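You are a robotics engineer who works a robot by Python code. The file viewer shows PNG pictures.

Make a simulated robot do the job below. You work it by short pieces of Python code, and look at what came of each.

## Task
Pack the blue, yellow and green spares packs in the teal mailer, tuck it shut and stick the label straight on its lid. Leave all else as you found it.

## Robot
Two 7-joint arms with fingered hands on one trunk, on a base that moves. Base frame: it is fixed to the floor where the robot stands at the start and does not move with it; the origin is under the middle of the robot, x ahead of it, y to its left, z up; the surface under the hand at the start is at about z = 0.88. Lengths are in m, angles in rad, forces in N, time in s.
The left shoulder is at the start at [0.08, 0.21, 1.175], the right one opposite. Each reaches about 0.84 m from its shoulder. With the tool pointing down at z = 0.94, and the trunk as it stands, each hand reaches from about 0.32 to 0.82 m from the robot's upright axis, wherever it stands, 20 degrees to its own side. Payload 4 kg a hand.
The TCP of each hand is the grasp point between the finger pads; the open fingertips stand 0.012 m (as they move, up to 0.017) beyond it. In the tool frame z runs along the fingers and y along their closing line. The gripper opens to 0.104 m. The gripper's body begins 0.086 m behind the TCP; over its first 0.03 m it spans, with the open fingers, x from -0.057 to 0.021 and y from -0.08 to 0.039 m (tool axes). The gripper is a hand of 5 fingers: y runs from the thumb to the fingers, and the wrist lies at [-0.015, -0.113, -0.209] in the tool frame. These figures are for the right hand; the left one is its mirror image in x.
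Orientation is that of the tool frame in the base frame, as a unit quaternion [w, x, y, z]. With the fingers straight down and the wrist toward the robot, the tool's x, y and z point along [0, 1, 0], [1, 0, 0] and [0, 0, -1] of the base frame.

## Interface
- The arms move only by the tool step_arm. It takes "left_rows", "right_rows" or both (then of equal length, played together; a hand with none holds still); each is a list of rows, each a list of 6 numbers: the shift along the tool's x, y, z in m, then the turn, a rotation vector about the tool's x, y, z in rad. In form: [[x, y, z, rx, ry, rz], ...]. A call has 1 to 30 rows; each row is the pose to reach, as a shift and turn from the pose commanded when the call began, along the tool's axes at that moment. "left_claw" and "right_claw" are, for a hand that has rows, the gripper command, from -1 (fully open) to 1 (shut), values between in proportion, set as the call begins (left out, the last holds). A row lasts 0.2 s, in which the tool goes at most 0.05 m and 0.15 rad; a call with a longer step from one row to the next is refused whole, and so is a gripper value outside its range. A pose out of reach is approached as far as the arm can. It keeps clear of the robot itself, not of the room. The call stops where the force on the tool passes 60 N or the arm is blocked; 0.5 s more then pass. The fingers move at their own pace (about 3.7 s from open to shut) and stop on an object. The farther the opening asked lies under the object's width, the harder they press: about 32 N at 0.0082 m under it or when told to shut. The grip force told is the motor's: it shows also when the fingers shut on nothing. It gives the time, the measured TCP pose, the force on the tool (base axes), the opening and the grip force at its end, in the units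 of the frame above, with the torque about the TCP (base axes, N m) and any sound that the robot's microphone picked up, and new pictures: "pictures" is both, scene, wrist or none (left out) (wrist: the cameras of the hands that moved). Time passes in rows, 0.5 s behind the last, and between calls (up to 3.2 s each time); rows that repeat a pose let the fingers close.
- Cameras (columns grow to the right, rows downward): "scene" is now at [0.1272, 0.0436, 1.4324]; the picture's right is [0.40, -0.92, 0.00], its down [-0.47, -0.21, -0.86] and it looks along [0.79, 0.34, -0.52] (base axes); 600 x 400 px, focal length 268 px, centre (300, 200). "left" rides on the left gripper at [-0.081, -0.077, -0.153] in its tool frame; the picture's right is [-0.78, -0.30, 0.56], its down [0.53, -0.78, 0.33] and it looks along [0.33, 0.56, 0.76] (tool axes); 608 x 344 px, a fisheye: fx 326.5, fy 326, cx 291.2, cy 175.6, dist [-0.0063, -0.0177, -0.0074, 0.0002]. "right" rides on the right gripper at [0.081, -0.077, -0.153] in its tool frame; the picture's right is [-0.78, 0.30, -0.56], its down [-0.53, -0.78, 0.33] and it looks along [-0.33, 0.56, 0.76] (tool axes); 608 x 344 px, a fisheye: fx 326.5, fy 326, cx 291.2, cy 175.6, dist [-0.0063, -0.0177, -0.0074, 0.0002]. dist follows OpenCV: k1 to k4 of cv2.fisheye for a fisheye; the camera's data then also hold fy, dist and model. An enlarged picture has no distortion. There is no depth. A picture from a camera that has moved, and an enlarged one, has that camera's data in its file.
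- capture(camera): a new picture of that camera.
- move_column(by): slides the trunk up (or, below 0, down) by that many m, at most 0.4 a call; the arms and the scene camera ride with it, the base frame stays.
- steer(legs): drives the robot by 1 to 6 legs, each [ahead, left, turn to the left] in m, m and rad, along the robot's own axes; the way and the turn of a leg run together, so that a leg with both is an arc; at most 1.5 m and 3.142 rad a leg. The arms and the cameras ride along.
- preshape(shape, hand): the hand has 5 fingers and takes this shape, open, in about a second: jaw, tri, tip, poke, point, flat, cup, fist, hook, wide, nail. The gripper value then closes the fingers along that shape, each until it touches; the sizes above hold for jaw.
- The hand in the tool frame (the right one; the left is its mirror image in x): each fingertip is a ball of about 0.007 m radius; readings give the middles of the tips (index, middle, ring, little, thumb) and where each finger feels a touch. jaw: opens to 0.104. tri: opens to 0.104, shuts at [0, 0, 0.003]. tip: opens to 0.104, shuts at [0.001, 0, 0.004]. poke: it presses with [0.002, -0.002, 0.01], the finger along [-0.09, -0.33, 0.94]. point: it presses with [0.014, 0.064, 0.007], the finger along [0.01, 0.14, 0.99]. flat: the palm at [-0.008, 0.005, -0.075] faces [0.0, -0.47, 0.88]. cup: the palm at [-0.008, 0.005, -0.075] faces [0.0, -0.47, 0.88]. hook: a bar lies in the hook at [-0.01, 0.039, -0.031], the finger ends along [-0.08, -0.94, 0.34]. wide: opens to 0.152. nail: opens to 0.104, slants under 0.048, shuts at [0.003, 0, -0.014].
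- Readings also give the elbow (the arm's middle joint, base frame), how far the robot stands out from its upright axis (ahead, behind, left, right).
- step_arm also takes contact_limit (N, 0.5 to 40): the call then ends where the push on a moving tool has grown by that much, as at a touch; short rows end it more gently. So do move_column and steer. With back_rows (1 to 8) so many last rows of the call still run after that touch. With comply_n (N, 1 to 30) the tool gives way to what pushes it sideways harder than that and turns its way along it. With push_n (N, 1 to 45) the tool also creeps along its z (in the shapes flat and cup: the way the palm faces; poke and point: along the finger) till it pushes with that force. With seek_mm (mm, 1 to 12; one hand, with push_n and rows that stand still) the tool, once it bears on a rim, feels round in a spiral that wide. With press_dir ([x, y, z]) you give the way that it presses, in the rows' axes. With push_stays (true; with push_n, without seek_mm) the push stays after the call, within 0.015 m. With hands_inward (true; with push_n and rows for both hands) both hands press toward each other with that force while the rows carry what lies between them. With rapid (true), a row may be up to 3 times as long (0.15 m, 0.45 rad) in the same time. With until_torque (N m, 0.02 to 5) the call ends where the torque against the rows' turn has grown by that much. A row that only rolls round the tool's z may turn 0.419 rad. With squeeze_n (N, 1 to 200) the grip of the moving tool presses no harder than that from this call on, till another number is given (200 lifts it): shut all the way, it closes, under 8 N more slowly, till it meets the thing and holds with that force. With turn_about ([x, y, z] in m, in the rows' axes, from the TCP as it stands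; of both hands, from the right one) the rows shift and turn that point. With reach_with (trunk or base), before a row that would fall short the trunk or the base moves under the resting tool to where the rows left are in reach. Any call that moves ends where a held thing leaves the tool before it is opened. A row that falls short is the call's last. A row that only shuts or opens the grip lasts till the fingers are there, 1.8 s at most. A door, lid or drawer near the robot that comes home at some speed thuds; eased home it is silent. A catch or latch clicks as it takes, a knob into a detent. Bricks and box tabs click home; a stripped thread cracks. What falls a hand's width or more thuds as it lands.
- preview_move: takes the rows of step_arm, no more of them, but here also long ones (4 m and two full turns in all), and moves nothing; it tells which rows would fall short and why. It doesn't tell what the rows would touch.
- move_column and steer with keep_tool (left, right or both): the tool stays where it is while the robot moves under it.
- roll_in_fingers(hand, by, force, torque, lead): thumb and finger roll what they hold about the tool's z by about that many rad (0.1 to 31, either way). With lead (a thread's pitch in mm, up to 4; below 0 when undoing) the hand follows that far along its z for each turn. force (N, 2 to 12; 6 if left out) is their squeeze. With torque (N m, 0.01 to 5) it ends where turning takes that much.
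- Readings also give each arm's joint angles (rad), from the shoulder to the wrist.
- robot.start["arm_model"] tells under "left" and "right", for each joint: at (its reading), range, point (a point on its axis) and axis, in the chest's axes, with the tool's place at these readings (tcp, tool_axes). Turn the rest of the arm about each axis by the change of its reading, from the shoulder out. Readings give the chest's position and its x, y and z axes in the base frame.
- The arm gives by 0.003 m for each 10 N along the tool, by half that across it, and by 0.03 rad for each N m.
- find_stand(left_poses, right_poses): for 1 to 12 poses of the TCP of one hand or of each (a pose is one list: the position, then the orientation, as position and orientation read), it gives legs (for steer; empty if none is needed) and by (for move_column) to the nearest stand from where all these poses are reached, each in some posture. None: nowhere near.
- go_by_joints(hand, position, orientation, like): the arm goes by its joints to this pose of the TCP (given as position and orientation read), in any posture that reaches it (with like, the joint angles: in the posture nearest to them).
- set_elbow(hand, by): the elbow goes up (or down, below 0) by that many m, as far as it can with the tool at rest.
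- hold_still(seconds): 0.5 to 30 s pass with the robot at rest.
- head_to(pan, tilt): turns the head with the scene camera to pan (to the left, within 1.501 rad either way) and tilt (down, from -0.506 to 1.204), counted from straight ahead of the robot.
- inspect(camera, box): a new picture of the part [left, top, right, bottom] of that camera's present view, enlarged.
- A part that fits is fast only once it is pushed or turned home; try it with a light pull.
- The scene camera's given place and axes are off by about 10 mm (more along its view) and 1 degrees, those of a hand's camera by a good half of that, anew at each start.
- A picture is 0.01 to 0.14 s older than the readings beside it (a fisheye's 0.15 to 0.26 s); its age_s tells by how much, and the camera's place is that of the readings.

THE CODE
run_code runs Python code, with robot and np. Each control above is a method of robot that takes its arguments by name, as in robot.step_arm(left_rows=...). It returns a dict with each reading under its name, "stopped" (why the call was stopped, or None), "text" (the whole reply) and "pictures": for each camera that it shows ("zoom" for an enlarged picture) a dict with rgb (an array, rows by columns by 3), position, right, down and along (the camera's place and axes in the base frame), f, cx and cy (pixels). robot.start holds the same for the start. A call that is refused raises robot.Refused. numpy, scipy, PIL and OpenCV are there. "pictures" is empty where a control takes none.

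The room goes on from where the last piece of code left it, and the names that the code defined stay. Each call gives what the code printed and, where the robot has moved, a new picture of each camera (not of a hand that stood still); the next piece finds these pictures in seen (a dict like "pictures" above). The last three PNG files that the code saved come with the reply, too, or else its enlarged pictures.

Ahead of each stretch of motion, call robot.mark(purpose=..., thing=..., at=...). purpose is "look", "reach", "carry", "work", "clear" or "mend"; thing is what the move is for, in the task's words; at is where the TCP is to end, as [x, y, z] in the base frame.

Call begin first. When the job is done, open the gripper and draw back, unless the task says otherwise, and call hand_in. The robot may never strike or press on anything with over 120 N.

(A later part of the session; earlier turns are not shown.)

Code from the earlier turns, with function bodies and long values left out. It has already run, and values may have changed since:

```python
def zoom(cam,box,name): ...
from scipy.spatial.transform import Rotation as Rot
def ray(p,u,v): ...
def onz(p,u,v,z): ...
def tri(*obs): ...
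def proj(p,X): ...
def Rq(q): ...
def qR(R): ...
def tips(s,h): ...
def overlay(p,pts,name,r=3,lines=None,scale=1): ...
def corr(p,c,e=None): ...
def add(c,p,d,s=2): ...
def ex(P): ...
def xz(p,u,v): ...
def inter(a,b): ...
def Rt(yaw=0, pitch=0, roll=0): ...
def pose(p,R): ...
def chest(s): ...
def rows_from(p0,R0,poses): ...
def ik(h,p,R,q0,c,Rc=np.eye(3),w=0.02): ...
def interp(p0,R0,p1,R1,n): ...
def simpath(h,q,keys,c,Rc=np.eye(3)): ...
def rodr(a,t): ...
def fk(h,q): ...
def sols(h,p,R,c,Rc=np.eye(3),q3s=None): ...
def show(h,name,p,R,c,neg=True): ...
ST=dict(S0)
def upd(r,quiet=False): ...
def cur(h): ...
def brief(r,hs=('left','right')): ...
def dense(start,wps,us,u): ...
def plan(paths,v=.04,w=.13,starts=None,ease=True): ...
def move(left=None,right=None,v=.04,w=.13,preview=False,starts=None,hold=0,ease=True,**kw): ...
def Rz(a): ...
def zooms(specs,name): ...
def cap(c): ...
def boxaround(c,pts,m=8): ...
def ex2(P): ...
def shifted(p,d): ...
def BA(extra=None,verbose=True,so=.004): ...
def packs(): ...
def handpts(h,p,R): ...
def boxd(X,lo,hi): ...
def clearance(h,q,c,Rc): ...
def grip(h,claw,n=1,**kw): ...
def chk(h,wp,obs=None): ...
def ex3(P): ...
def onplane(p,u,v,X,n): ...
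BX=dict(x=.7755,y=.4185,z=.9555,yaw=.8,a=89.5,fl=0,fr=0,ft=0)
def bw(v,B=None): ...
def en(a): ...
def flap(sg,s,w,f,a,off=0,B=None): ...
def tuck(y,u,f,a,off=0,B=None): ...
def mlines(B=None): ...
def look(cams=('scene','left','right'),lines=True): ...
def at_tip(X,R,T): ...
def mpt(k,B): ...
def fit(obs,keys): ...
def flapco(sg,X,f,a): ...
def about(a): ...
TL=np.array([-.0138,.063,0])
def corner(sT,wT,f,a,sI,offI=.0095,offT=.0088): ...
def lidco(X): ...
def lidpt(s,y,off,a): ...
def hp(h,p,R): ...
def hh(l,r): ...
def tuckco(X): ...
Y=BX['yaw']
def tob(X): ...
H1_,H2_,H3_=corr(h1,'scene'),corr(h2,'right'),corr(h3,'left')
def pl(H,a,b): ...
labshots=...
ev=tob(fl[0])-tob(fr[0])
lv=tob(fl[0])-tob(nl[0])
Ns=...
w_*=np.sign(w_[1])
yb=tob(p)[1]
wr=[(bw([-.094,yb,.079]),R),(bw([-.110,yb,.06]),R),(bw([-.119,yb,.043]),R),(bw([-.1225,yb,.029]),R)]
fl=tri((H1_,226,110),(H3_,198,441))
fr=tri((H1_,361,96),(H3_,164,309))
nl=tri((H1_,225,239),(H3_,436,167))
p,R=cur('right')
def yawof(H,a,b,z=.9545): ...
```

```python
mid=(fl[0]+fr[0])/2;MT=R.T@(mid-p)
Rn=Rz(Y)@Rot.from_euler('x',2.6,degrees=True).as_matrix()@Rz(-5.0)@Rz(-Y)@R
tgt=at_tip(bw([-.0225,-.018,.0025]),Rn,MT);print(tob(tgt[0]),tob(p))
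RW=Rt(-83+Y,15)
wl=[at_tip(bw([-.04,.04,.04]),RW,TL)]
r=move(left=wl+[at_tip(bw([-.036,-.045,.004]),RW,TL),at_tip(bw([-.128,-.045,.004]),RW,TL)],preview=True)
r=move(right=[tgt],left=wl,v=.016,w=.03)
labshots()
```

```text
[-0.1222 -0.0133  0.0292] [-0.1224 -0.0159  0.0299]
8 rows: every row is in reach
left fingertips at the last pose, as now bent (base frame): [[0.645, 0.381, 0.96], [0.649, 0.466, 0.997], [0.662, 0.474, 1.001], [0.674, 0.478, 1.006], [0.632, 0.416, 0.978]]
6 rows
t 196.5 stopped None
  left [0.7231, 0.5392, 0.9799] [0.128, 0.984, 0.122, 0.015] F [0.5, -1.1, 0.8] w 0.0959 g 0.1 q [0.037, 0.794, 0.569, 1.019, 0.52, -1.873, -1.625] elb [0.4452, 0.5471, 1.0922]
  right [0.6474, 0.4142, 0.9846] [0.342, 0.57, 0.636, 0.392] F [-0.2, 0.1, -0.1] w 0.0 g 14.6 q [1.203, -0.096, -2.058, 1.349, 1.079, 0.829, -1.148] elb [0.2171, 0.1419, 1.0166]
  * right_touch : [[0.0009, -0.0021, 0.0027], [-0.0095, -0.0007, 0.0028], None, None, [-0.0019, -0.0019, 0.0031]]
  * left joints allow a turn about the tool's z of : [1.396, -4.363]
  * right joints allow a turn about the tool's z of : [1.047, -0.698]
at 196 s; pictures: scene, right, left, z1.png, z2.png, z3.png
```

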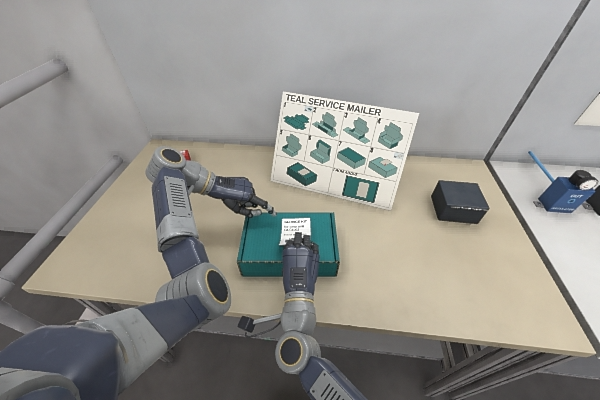

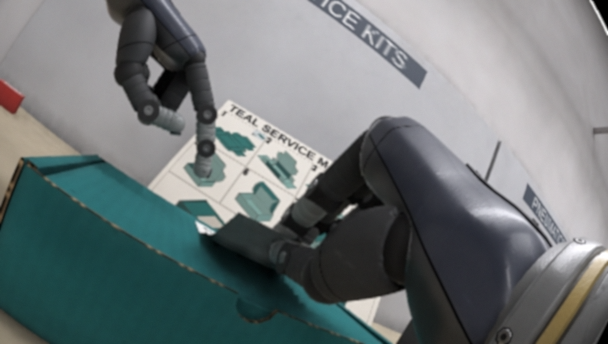

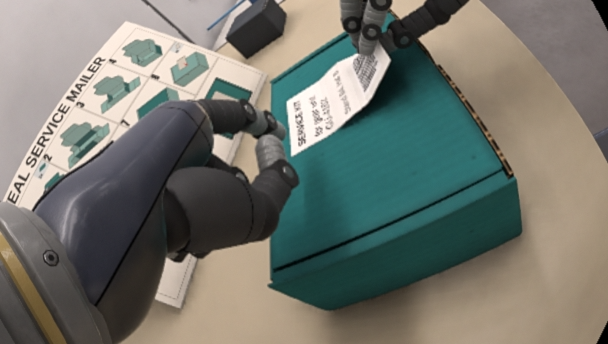

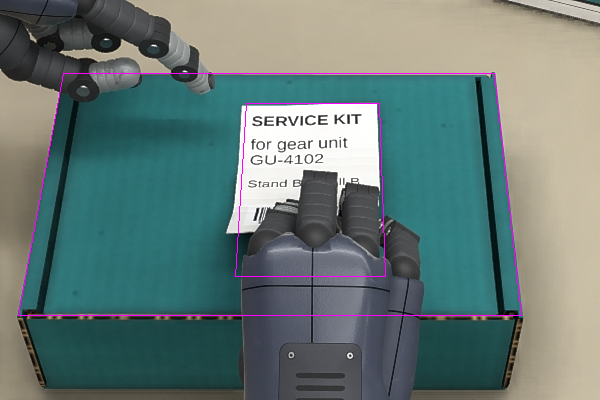

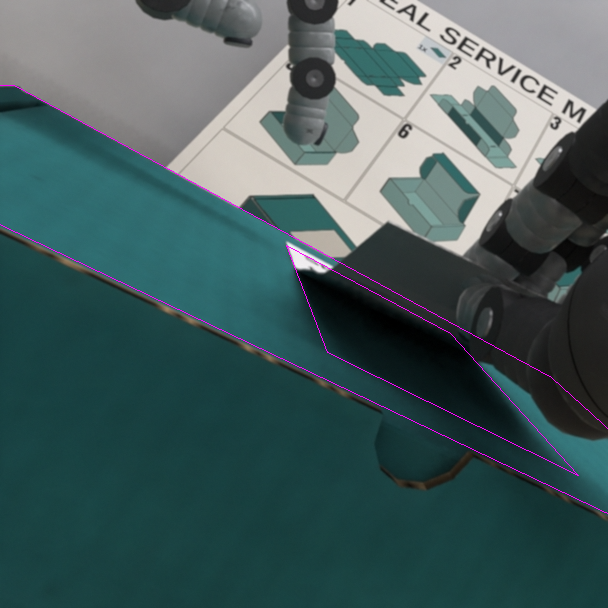

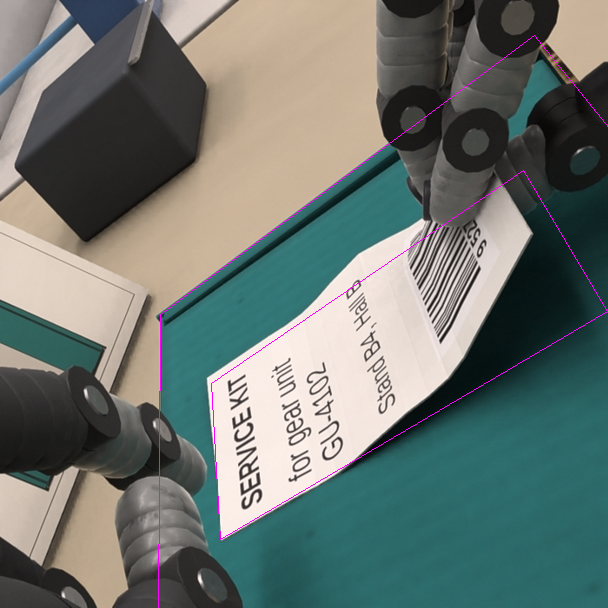

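```python
robot.mark(purpose='work',thing='label',at=[float(x) for x in at_tip(bw([-.035,-.018,.006]),RW,TL)[0]])
wl=[at_tip(bw([-.036,-.012,.022]),RW,TL),at_tip(bw([-.035,-.018,.012]),RW,TL),at_tip(bw([-.035,-.018,-.001]),RW,TL)]
r=move(left=wl,v=.006,contact_limit=7,ease=False)
print(tob(tips(ST,'left')[0]))
labshots()
```

```text
14 rows
t 200.6 stopped stopped in row 14 (left hand): the force on the tool changed by as much as was asked; the commanded pose now lies on the row's line, as far along as the tool got
  left [0.7334, 0.4795, 0.9446] [0.135, 0.984, 0.116, 0.017] F [0.6, 0.5, 3.7] w 0.0002 g 0.1 q [-0.079, 0.757, 0.586, 0.948, 0.527, -1.714, -1.632] elb [0.4338, 0.5253, 1.0838]
  * left_touch : [[-0.014, 0.0621, 0.0059], None, None, None, None]
  * right_touch : [[0.0021, -0.0013, 0.0039], [-0.0103, -0.0013, 0.0028], None, None, [-0.0025, -0.002, 0.0032]]
  * left joints allow a turn about the tool's z of : [1.047, -4.014]
  * stopped in row 14 (left hand) : the force on the tool changed by as much as was asked; the commanded pose now lies on the row's line, as far along as the tool got
[-0.0371 -0.0203  0.0066]
at 201 s; pictures: scene, left, z1.png, z2.png, z3.png
```

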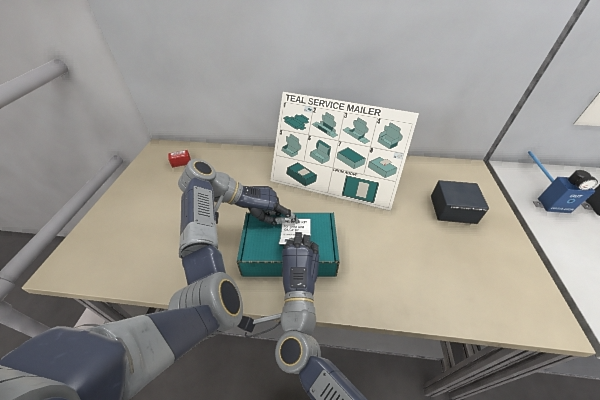

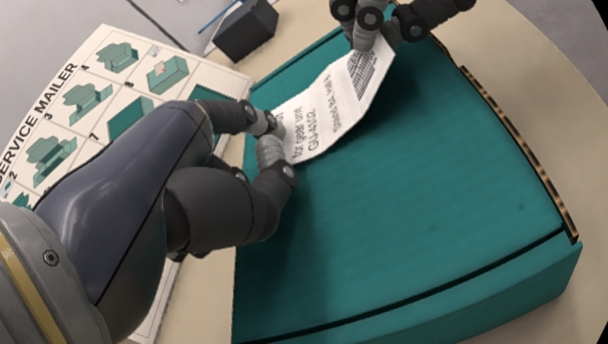

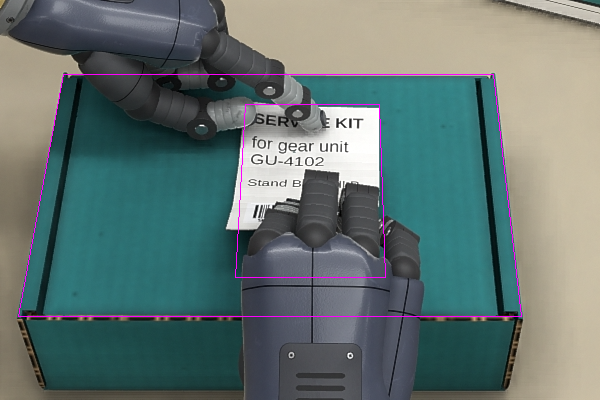

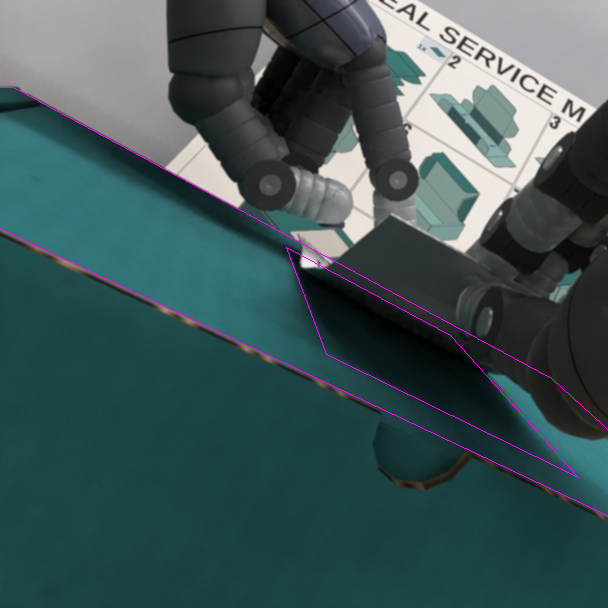

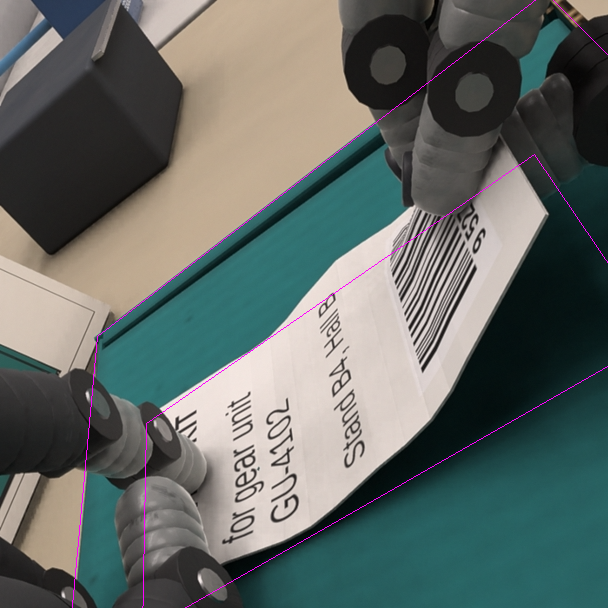

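```python
p,R=cur('right');b=tob(p)
robot.mark(purpose='clear',thing='label',at=[float(x) for x in bw([-.185,b[1],.015])])
r=upd(robot.step_arm(right_rows=rows_from(p,R,[(p+[0,0,.002],R)]*3),right_claw=0.7),True);brief(r,['right'])
r=move(right=[(bw([-.15,b[1],.036]),R),(bw([-.185,b[1],.02]),R)],v=.014)
labshots()
```

```text
t 202.4 stopped None
  right [0.6479, 0.4132, 0.9877] [0.341, 0.57, 0.637, 0.392] F [0.0, -2.0, 0.4] w 0.0183 g 0.1 q [1.206, -0.103, -2.054, 1.349, 1.07, 0.82, -1.15] elb [0.2138, 0.1437, 1.0155]
  * left_mean force : [-0.08, -0.42, 3.74]
  * left_touch : [[-0.014, 0.0606, 0.0047], None, None, None, None]
  * right_mean force : [0.38, -1.1, -0.09]
  * right_touch : [None, None, None, None, [-0.0003, -0.0118, 0.0046]]
  * right joints allow a turn about the tool's z of : [0.873, -0.698]
7 rows
t 204.9 stopped None
  right [0.5853, 0.407, 0.974] [0.34, 0.57, 0.637, 0.392] F [0.9, -0.3, -0.4] w 0.0182 g 0.0 q [0.962, 0.112, -2.213, 1.412, 1.377, 1.178, -1.236] elb [0.2551, 0.0821, 1.0197]
  * left_touch : [[-0.0148, 0.0613, 0.0052], None, None, None, None]
  * right joints allow a turn about the tool's z of : [1.222, -1.745]
at 205 s; pictures: scene, right, left, z1.png, z2.png, z3.png
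```

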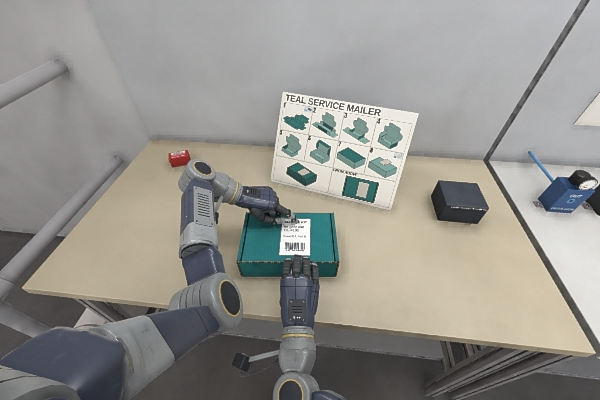

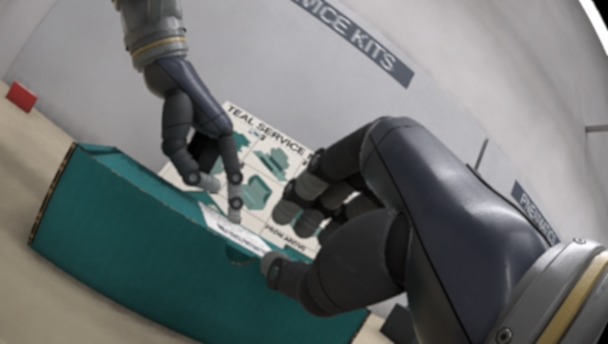

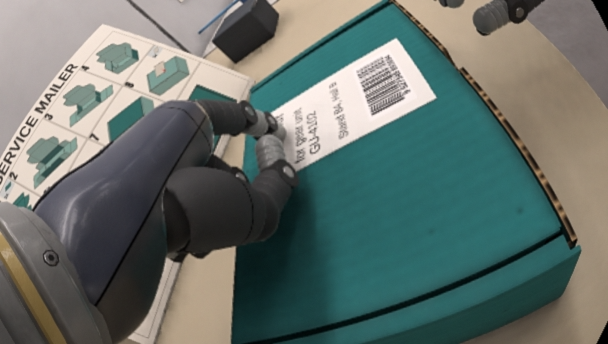

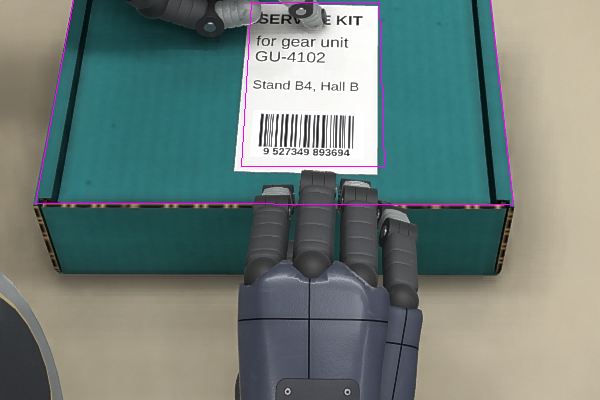

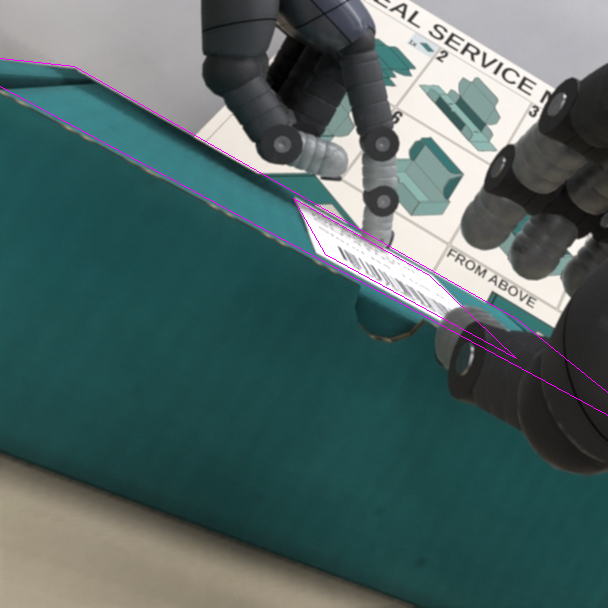

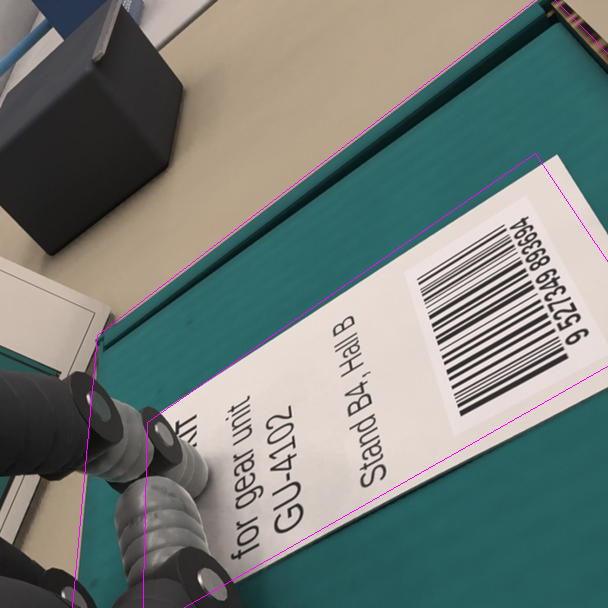

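```python
RS=Rt(Y,63)
robot.mark(purpose='reach',thing='teal mailer',at=[float(x) for x in bw([-.18,-.012,-.03])])
r=move(right=[(bw([-.187,-.012,-.018]),RS),(bw([-.1795,-.012,-.03]),RS)],v=.012)
print([tob(x) for x in tips(ST,'right')])
p,R=cur('left');t0=tob(p+R@TL);print(t0)
RW2=Rt(-83+Y,10)
wl=[at_tip(bw([-.130,-.017,t0[2]-.002]),RW2,TL)]
r=move(left=wl,preview=True)
if 'short' not in r['text']:
    robot.mark(purpose='work',thing='label',at=[float(x) for x in wl[-1][0]])
    r=move(left=wl,v=.006,push_n=7,press_dir=[float(x) for x in R.T@[0,0,-1]])
    print(tob(tips(ST,'left')[0]))
    labshots()
```

```text
6 rows
t 206.5 stopped None
  right [0.5903, 0.4077, 0.9264] [0.347, 0.566, 0.637, 0.393] F [0.3, -0.4, -0.4] w 0.0182 g 0.0 q [0.958, 0.031, -2.115, 1.199, 1.199, 1.154, -1.044] elb [0.2377, 0.1051, 1.0135]
  * left_touch : [[-0.0142, 0.0614, 0.0054], None, None, None, None]
  * right joints allow a turn about the tool's z of : [1.571, -1.92]
[array([-0.1693, -0.006 , -0.0179]), array([-0.169 , -0.0232, -0.0178]), array([-0.1739, -0.04  , -0.0156]), array([-0.1838, -0.0535, -0.0089]), array([-0.1851, -0.0123, -0.0434])]
[-0.0371 -0.018   0.0058]
4 rows: every row is in reach
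left fingertips at the last pose, as now bent (base frame): [[0.64, 0.407, 0.957], [0.645, 0.489, 1.002], [0.658, 0.497, 1.006], [0.67, 0.5, 1.011], [0.628, 0.441, 0.979]]
18 rows
t 210.6 stopped None
  left [0.6405, 0.4716, 0.9453] [0.091, 0.988, 0.127, 0.013] F [3.8, 0.0, 7.2] w 0.0959 g 0.1 q [-0.244, 0.456, 0.599, 1.449, 0.599, -1.822, -1.461] elb [0.3523, 0.5115, 1.0356]
  * left_touch : [[-0.0126, 0.0623, 0.0054], None, None, None, None]
  * left joints allow a turn about the tool's z of : [2.269, -4.712]
[-0.1274 -0.0162  0.0008]
at 211 s; pictures: scene, right, left, z1.png, z2.png, z3.png
```

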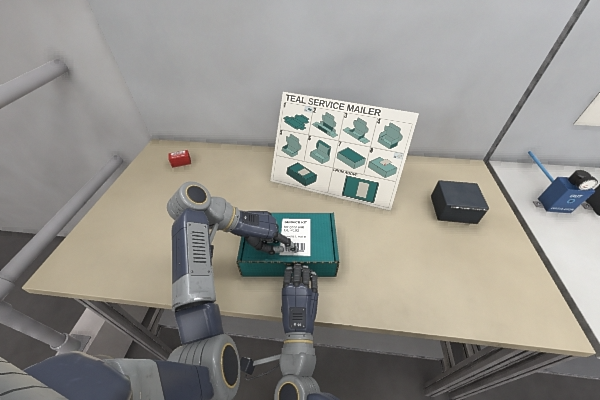

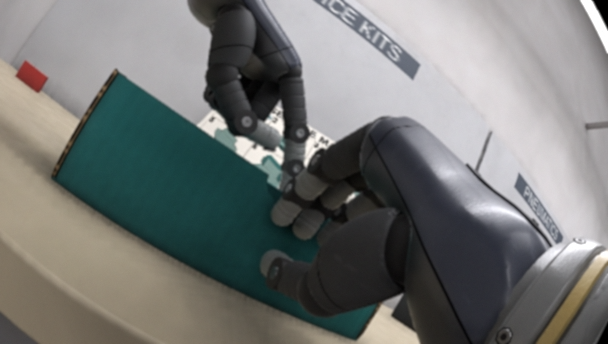

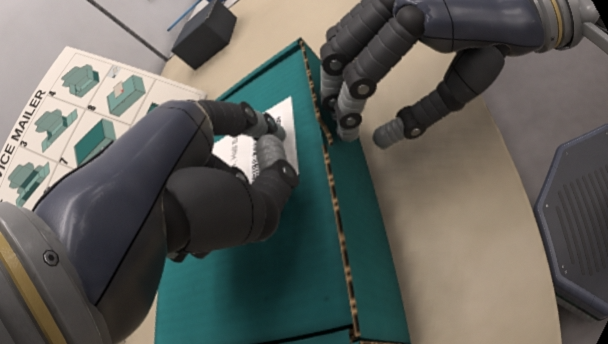

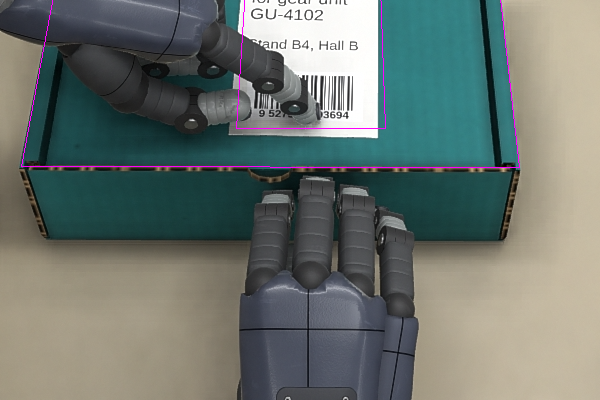

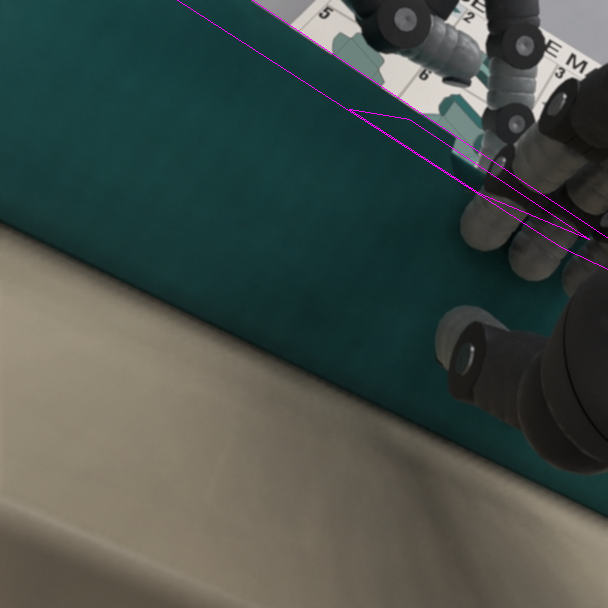

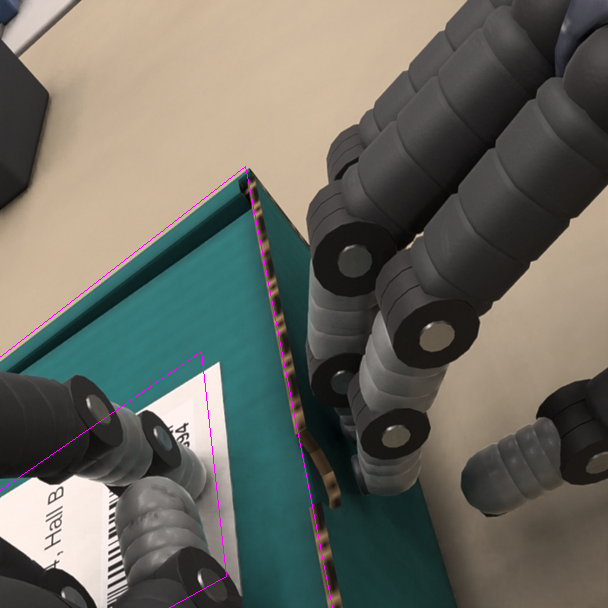

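```python
p,R=cur('left')
def zl_(x): return .0015+(x+.127)/.09*.003
path=[(-.127,-.038),(-.12,-.044),(-.04,-.045),(-.033,-.038),(-.033,.002),(-.04,.009),(-.129,.011)]
wl=[at_tip(bw([x,y,zl_(x)]),RW2,TL) for x,y in path]
r=move(left=wl,preview=True,v=.011)
if 'short' not in r['text']:
    robot.mark(purpose='work',thing='label',at=[float(x) for x in wl[-1][0]])
    r=move(left=wl,v=.0105,push_n=5.5,press_dir=[float(x) for x in R.T@[0,0,-1]])
    print(tob(tips(ST,'left')[0]))
    V=look(('scene',))
```

```text
26 rows: every row is in reach
left fingertips at the last pose, as now bent (base frame): [[0.637, 0.437, 0.953], [0.642, 0.517, 0.998], [0.656, 0.524, 1.003], [0.667, 0.528, 1.008], [0.624, 0.47, 0.975]]
27 rows
t 216.5 stopped None
  left [0.6368, 0.5004, 0.947] [0.085, 0.989, 0.119, 0.007] F [1.5, 1.5, 5.5] w 0.0959 g 0.1 q [-0.136, 0.469, 0.546, 1.428, 0.604, -1.883, -1.501] elb [0.3616, 0.5213, 1.0404]
  * left_touch : [[-0.0132, 0.0605, 0.0044], None, None, None, None]
  * left joints allow a turn about the tool's z of : [2.269, -4.887]
[-0.1296  0.0134  0.0021]
at 216 s; pictures: scene, left, z1.png
```

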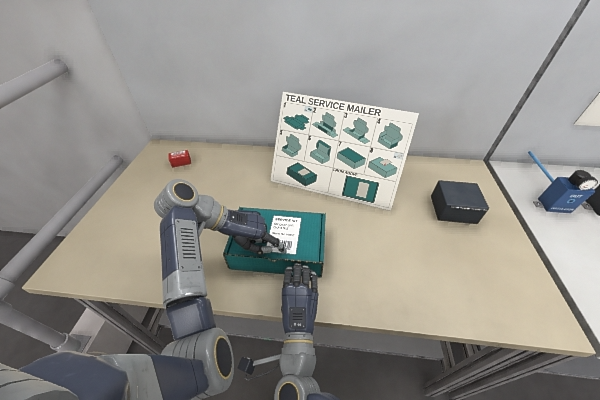

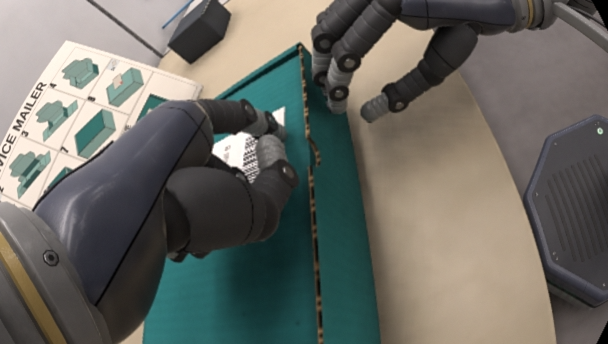

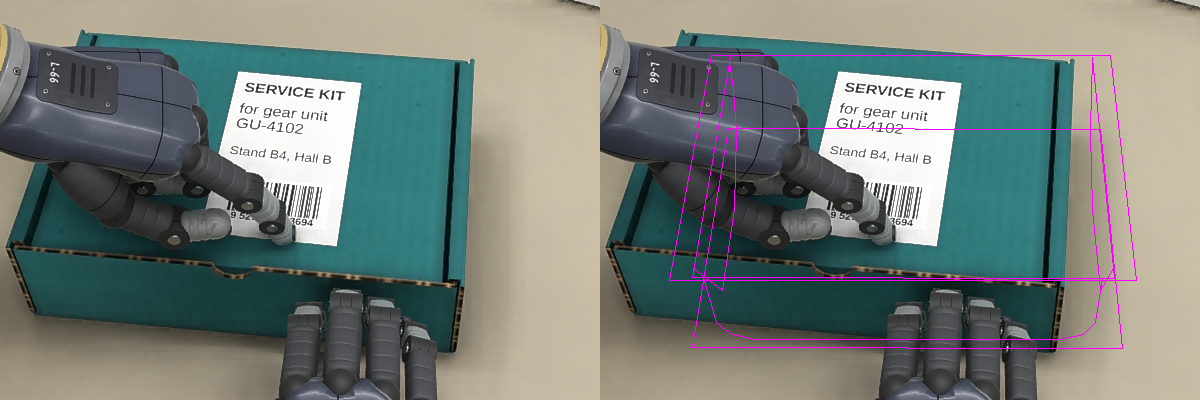

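```python
fit([(V['scene'],dict(FLt=(5,241),FRt=(465,281),FRb=(456,353),FLb=(30,315),BRt=(474,59),BLt=(79,29)))],['x','y','yaw'])
Y=BX['yaw'];print('centre',bw([-.079,0,0]))
print([tob(onz(V['scene'],*uv,.9535)) for uv in[(237,71),(362,82),(338,246)]])
RW3=cur('left')[1];t0=tob(tips(ST,'left')[0]);print(t0)
robot.mark(purpose='mend',thing='label',at=[float(x) for x in at_tip(bw([-.129,.01,.002]),RW3,TL)[0]])
r=move(left=[at_tip(bw([t0[0]+.005,t0[1]+.002,.018]),RW3,TL),at_tip(bw([-.045,.007,.02]),RW3,TL),at_tip(bw([-.033,.009,.0065]),RW3,TL)],v=.022)
print(tob(tips(ST,'left')[0]))
p,R=cur('left')
r=move(left=[at_tip(bw([-.034,.009,.004]),RW3,TL),at_tip(bw([-.129,.01,.001]),RW3,TL)],v=.008,push_n=6,press_dir=[float(x) for x in R.T@[0,0,-1]])
V=look(('scene',))
```

```text
{'x': 0.7741, 'y': 0.4659, 'z': 0.9555, 'yaw': 1.3873, 'a': 0.0, 'fl': 92.8166, 'fr': 89.79, 'ft': 90.0} res mm [ 0.8  1.7 -1.5  1.3 -0.9 -1.2  1.7 -1.2 -1.1 -0.2  1.   0.7]
centre [0.6952 0.464  0.9555]
[array([-0.0206,  0.0203, -0.002 ]), array([-0.0219, -0.0577, -0.002 ]), array([-0.1396, -0.0559, -0.002 ])]
[-0.1374 -0.0237  0.0021]
8 rows
t 218.5 stopped None
  left [0.7375, 0.5363, 0.9495] [0.08, 0.99, 0.115, 0.006] F [-1.0, -1.0, 1.6] w 0.0 g 0.1 q [0.066, 0.824, 0.457, 0.88, 0.475, -1.759, -1.639] elb [0.4502, 0.5557, 1.1005]
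  * left_touch : [[-0.0142, 0.0626, 0.0056], None, None, None, None]
  * left joints allow a turn about the tool's z of : [0.698, -3.84]
[-0.0356  0.0067  0.0054]
14 rows
t 221.8 stopped None
  left [0.6476, 0.5363, 0.9471] [0.088, 0.988, 0.123, 0.008] F [2.7, 1.3, 5.9] w 0.0 g 0.1 q [-0.009, 0.52, 0.515, 1.349, 0.599, -1.918, -1.571] elb [0.373, 0.5394, 1.0448]
  * left_touch : [[-0.0144, 0.0621, 0.0052], None, None, None, None]
  * left joints allow a turn about the tool's z of : [2.094, -4.887]
at 222 s; pictures: scene, left, z1.png
```

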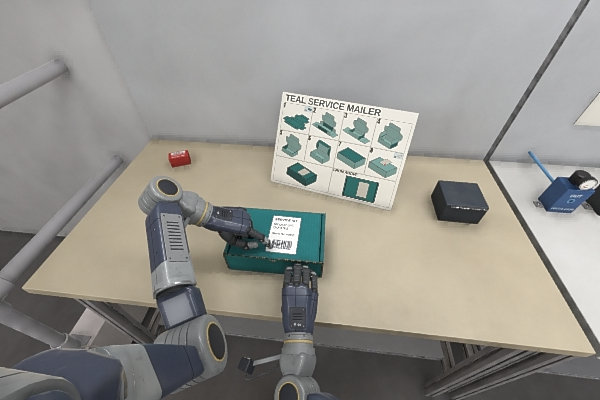

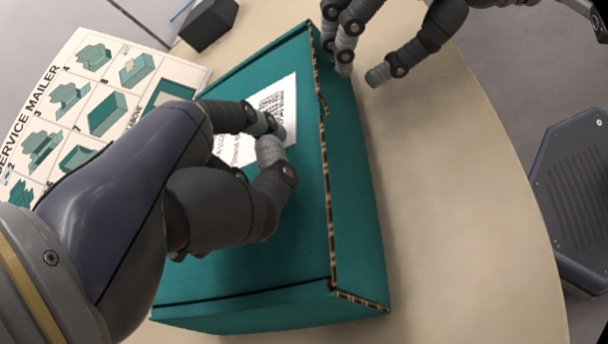

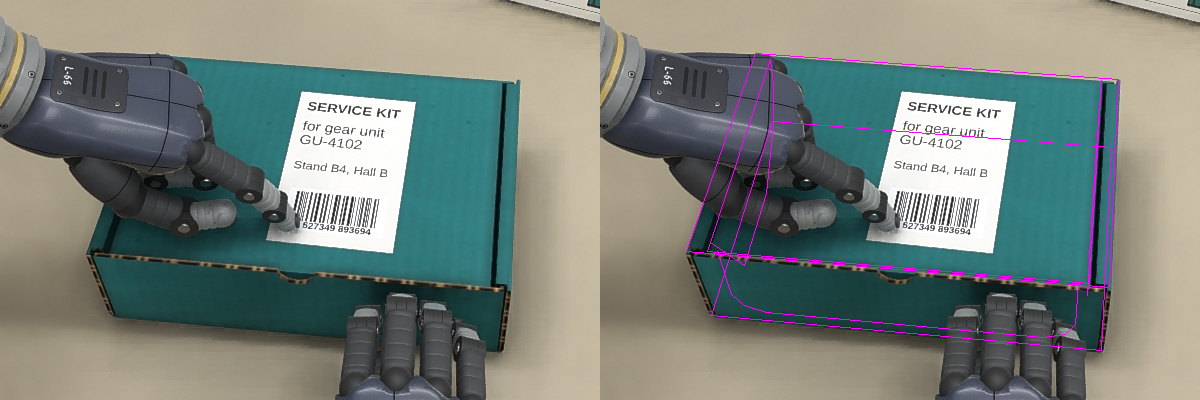

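```python
RQ=Rt(-85,20)
wl=[at_tip(bw([-.125,.02,.025]),RW3,TL),at_tip(bw([-.09,.13,.028]),Rt(-80,16),TL),at_tip(bw([-.077,.146,-.02]),RQ,TL)]
wr=[([.57,.40,.94],Rt(6,62)),([.55,.32,.98],Rt(8,56)),([.55,.23,1.02],Rt(10,50))]
wl2=[at_tip(bw([-.077,.134-.0455,-.022]),RQ,TL)]
wr2=[([.55,.12,1.05],Rt(12,42))]
r=move(left=wl+wl2,right=wr+wr2,preview=True)
if 'short' not in r['text']:
    robot.mark(purpose='mend',thing='teal mailer',at=[float(x) for x in wl2[-1][0]])
    r=move(left=wl,right=wr,v=.025)
    print(tob(tips(ST,'left')[0]))
    r=move(left=wl2,right=wr2,v=.018,right_claw=-1)
    BX['y']-=.0455
    V=look(('scene',))
```

```text
11 rows: right hand would fall short: row 6, 7, 8, 9, 10, 11 (row 6: joint 3 at its end (1 is at the shoulder); short by 0.038 m and 0.035 rad; another posture of the arm reaches the last pose; with reach_with the robot looks for a place from which the rows are in reach)
left fingertips at the last pose, as now bent (base frame): [[0.691, 0.553, 0.93], [0.709, 0.638, 0.961], [0.723, 0.644, 0.965], [0.735, 0.646, 0.969], [0.684, 0.59, 0.945]]
right fingertips at the last pose, as now bent (base frame): [[0.563, 0.13, 1.058], [0.566, 0.113, 1.058], [0.567, 0.096, 1.061], [0.564, 0.081, 1.072], [0.54, 0.119, 1.039]]
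at 222 s; pictures: scene
```

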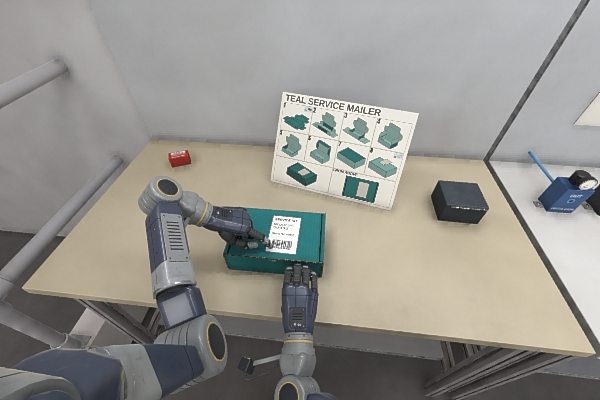

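```python
cands=[([([.572,.395,.94],Rt(7,62)),([.57,.32,.97],Rt(10,60)),([.60,.23,1.0],Rt(14,58))],[([.64,.15,1.03],Rt(18,55))]),
([([.572,.395,.94],Rt(12,62)),([.565,.33,.97],Rt(25,60)),([.56,.26,1.0],Rt(40,58))],[([.56,.19,1.03],Rt(50,55))]),
([([.572,.405,.94],Rt(7,63)),([.56,.40,.97],Rt(7,64)),([.55,.395,1.0],Rt(7,65))],[([.54,.39,1.05],Rt(7,66))])]
ok=None
for a,b in cands:
    r=move(left=wl+wl2,right=a+b,preview=True)
    if 'short' not in r['text']: ok=(a,b);break
if ok:
    wr,wr2=ok
    robot.mark(purpose='mend',thing='teal mailer',at=[float(x) for x in wl2[-1][0]])
    r=move(left=wl,right=wr,v=.025)
    print(tob(tips(ST,'left')[0]))
    r=move(left=wl2,right=wr2,v=.016,right_claw=-1)
    BX['y']-=.0455
    V=look(('scene',))
```

```text
10 rows: right hand would fall short: row 5, 6, 7, 8, 9, 10 (row 5: joint 3 at its end (1 is at the shoulder); short by 0.009 m and 0.0 rad; another posture of the arm reaches the last pose; with reach_with the robot looks for a place from which the rows are in reach)
left fingertips at the last pose, as now bent (base frame): [[0.691, 0.553, 0.93], [0.709, 0.638, 0.961], [0.723, 0.644, 0.965], [0.735, 0.646, 0.969], [0.684, 0.59, 0.945]]
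right fingertips at the last pose, as now bent (base frame): [[0.65, 0.16, 1.041], [0.655, 0.144, 1.041], [0.657, 0.127, 1.044], [0.653, 0.111, 1.052], [0.633, 0.148, 1.017]]
10 rows: right hand would fall short: row 5, 6, 7, 8, 9, 10 (row 5: joint 3 at its end (1 is at the shoulder); short by 0.024 m and 0.087 rad; another posture of the arm reaches the last pose; with reach_with the robot looks for a place from which the rows are in reach)
left fingertips at the last pose, as now bent (base frame): [[0.691, 0.553, 0.93], [0.709, 0.638, 0.961], [0.723, 0.644, 0.965], [0.735, 0.646, 0.969], [0.684, 0.59, 0.945]]
right fingertips at the last pose, as now bent (base frame): [[0.563, 0.204, 1.041], [0.576, 0.193, 1.041], [0.587, 0.179, 1.043], [0.592, 0.164, 1.052], [0.556, 0.185, 1.017]]
9 rows: every row is in reach
left fingertips at the last pose, as now bent (base frame): [[0.691, 0.553, 0.93], [0.709, 0.638, 0.961], [0.723, 0.644, 0.965], [0.735, 0.646, 0.969], [0.684, 0.59, 0.945]]
right fingertips at the last pose, as now bent (base frame): [[0.549, 0.398, 1.062], [0.551, 0.381, 1.062], [0.549, 0.364, 1.064], [0.541, 0.349, 1.071], [0.535, 0.39, 1.035]]
10 rows
t 224.7 stopped None
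  left [0.7001, 0.6693, 0.9124] [0.166, 0.985, 0.038, 0.005] F [-0.6, -0.5, -0.1] w 0.0 g 0.1 q [0.55, 1.082, 0.267, 0.152, 0.579, -1.77, -2.15] elb [0.4622, 0.6814, 1.1548]
  right [0.5507, 0.3969, 0.9999] [0.359, 0.556, 0.633, 0.401] F [0.2, 0.5, 0.1] w 0.0182 g 0.1 q [0.766, 0.274, -2.292, 1.539, 1.529, 1.428, -1.33] elb [0.2969, 0.0567, 1.0304]
  * left joints allow a turn about the tool's z of : [0.0, -4.189]
  * right joints allow a turn about the tool's z of : [1.396, -1.745]
[-0.0794  0.1453 -0.0223]
5 rows
t 226.3 stopped None
  left [0.7031, 0.612, 0.9116] [0.175, 0.984, 0.041, 0.01] F [-0.5, 1.4, 0.2] w 0.096 g 0.1 q [0.398, 0.899, 0.319, 0.489, 0.641, -1.827, -2.011] elb [0.4472, 0.6317, 1.112]
  right [0.5391, 0.3903, 1.05] [0.36, 0.555, 0.629, 0.408] F [-0.3, -0.6, 0.5] w 0.1031 g 0.0 q [0.782, 0.326, -2.34, 1.728, 1.566, 1.464, -1.47] elb [0.3083, 0.042, 1.0371]
  * left_touch : [[-0.01, 0.0681, 0.0053], None, None, None, None]
  * left joints allow a turn about the tool's z of : [0.349, -4.363]
  * right joints allow a turn about the tool's z of : [1.571, -1.745]
at 226 s; pictures: scene, right, left, z1.png
```

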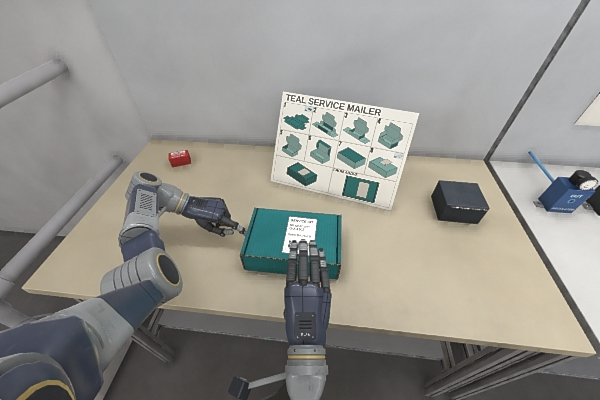

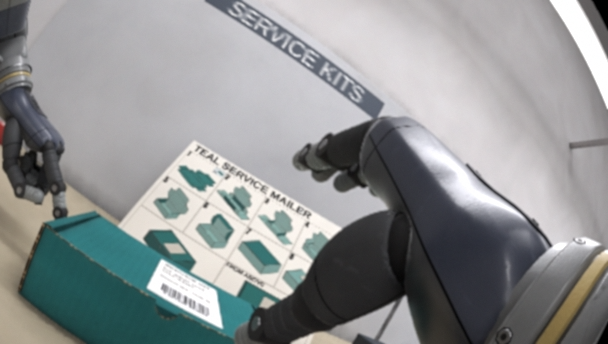

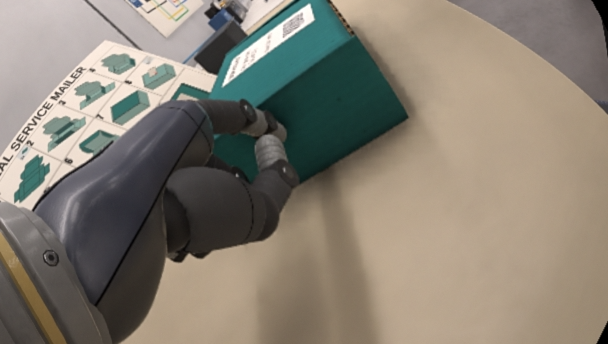

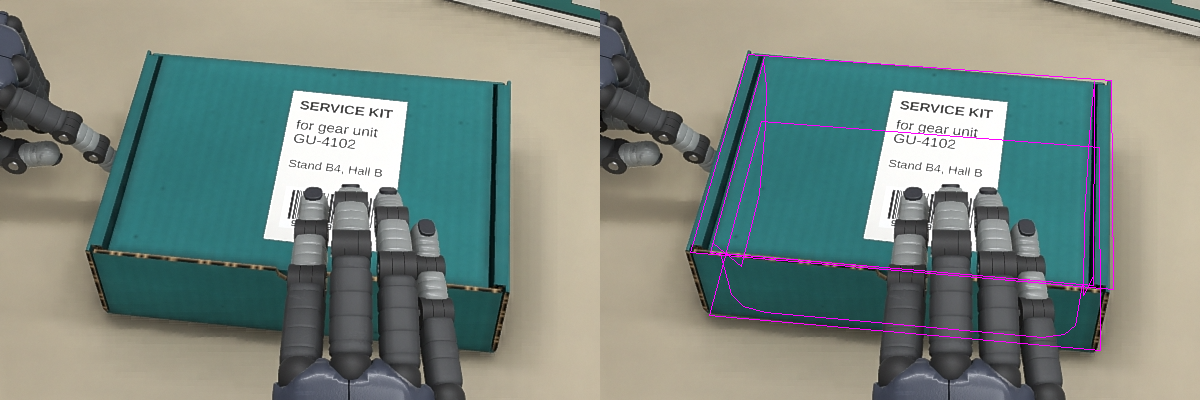

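```python
wl=[([.69,.64,.94],Rt(-80,20)),([.60,.68,1.05],Rt(-55,22))]
wr=[([.53,.39,1.06],Rt(7,66)),([.495,.385,1.09],Rt(7,66))]
r=move(left=wl,right=wr,preview=True)
robot.mark(purpose='clear',thing='teal mailer',at=[.60,.68,1.05])
if 'short' not in r['text']: r=move(left=wl,right=wr,v=.03)
elif 'left hand would' not in r['text']: r=move(left=wl,v=.03)
if ST['left_position'][2]>1.0:
    r=upd(robot.preshape(shape='jaw',hand='left'),True);brief(r)
V=look(('scene','left'),lines=False)
S=corr(cap('scene'),'scene')
overlay(S,[[1.03,.866,.881],[.883,.132,.881],[.8537,-.0089,.883],[.8555,-.1271,.8813]],'z3.png',scale=2)
```

```text
7 rows: every row is in reach
left fingertips at the last pose, as now bent (base frame): [[0.622, 0.625, 1.074], [0.593, 0.709, 1.101], [0.602, 0.721, 1.104], [0.611, 0.73, 1.109], [0.597, 0.655, 1.087]]
right fingertips at the last pose, as now bent (base frame): [[0.52, 0.392, 1.141], [0.524, 0.375, 1.142], [0.522, 0.358, 1.144], [0.506, 0.341, 1.147], [0.473, 0.381, 1.035]]
8 rows
t 228.4 stopped None
  left [0.5998, 0.6808, 1.0514] [0.184, 0.935, 0.298, 0.055] F [0.8, -0.5, -0.5] w 0.0001 g 0.0 q [0.764, 0.531, 0.091, 1.529, 1.117, -2.014, -1.243] elb [0.3385, 0.6458, 1.0442]
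  right [0.4952, 0.3832, 1.089] [0.36, 0.555, 0.629, 0.408] F [-0.5, -0.8, -0.2] w 0.1031 g 0.1 q [0.627, 0.37, -2.374, 1.885, 1.593, 1.656, -1.632] elb [0.3301, 0.0468, 1.039]
  * left joints allow a turn about the tool's z of : [2.269, -2.269]
  * right joints allow a turn about the tool's z of : [1.396, -1.571]
t 229.3 stopped None
  left [0.6002, 0.6806, 1.0516] [0.182, 0.936, 0.297, 0.055] F [-0.9, -0.3, -0.1] w 0.0963 g 0.1 q [0.763, 0.531, 0.091, 1.529, 1.115, -2.016, -1.243] elb [0.3399, 0.6451, 1.0468]
  right [0.4954, 0.3833, 1.0894] [0.36, 0.555, 0.629, 0.408] F [-1.0, -1.1, -0.1] w 0.1031 g 0.0 q [0.625, 0.37, -2.372, 1.887, 1.593, 1.655, -1.634] elb [0.3301, 0.0468, 1.039]
at 229 s; pictures: scene, right, left, z1.png, z2.png, z3.png
```

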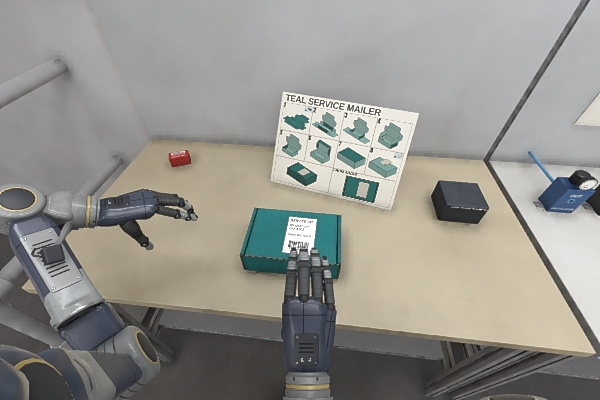

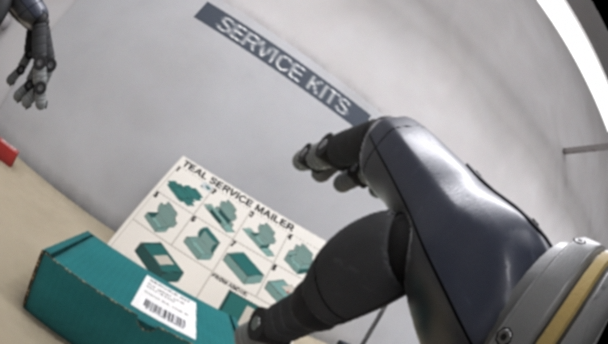

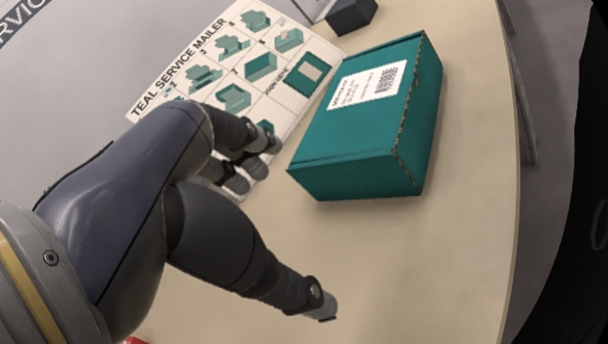

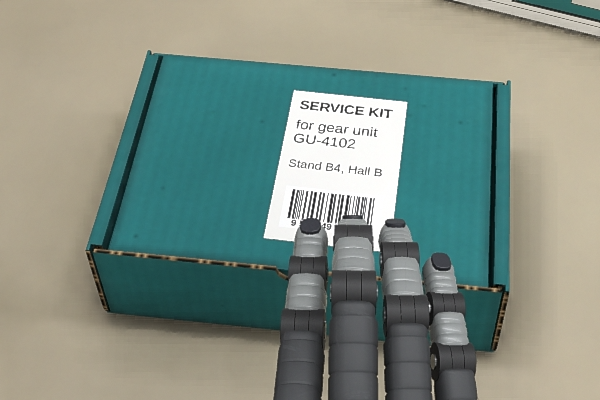

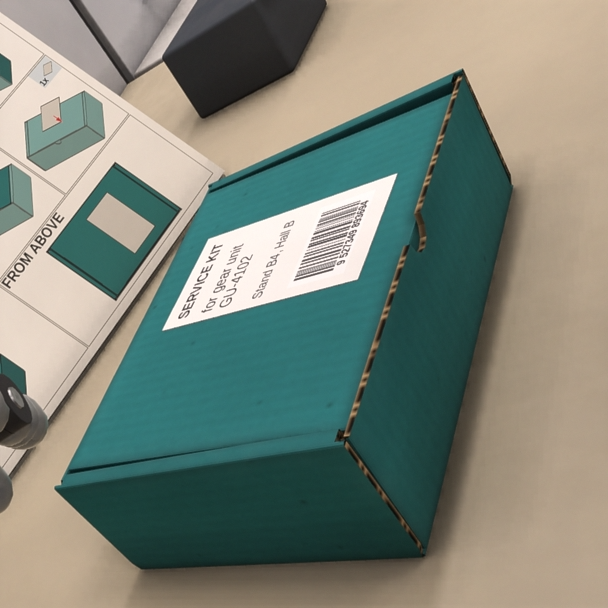

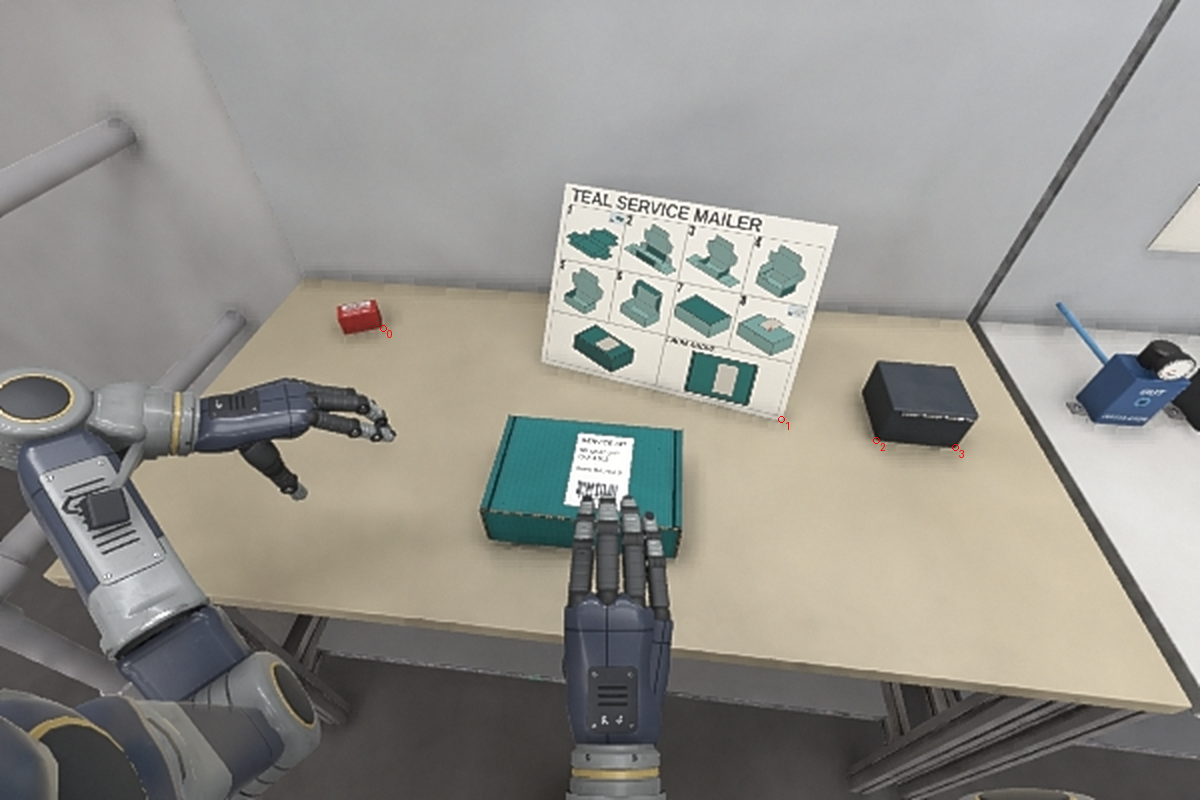

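```python
fit([(V['scene'],dict(FLt=(85,248),FRt=(510,289),FRb=(497,351),FLb=(105,312),BRt=(511,80),BLt=(148,50))),(V['left'],dict(BLt=(54,488),FRt=(463,69),FLb=(424,558),FLt=(341,443)))],['x','y','yaw'])
C=[tob(tri((V['scene'],*a),(V['left'],*b))[0]) for a,b in[((293,90),(162,331)),((408,101),(208,239)),((263,238),(360,279))]]
print(C,bw([-.079,0,0]))
e=C[0]-C[1];l=C[0]-C[2];print(np.degrees(np.arctan2(-e[0],e[1])),np.degrees(np.arctan2(l[1],l[0])))
```

```text
{'x': 0.7752, 'y': 0.4213, 'z': 0.9555, 'yaw': 0.6481, 'a': 0.0, 'fl': 92.8166, 'fr': 89.79, 'ft': 90.0} res mm [ 1.3 -0.  -1.   0.1 -1.1 -0.2  0.8 -0.7 -0.8  0.7  0.1  0.7  0.6 -0.3 -0.8 -1.   0.1 -0.1  0.2  0.3]
[array([-0.0231,  0.0198,  0.001 ]), array([-0.0234, -0.0575,  0.0003]), array([-0.1377,  0.0221, -0.0025])] [0.6962 0.4204 0.9555]
-0.25238286212058236 -1.1394563030736737
at 229 s; pictures: none, as the robot has not moved
```

Request:
hand_in()

```text
Handed in.
```

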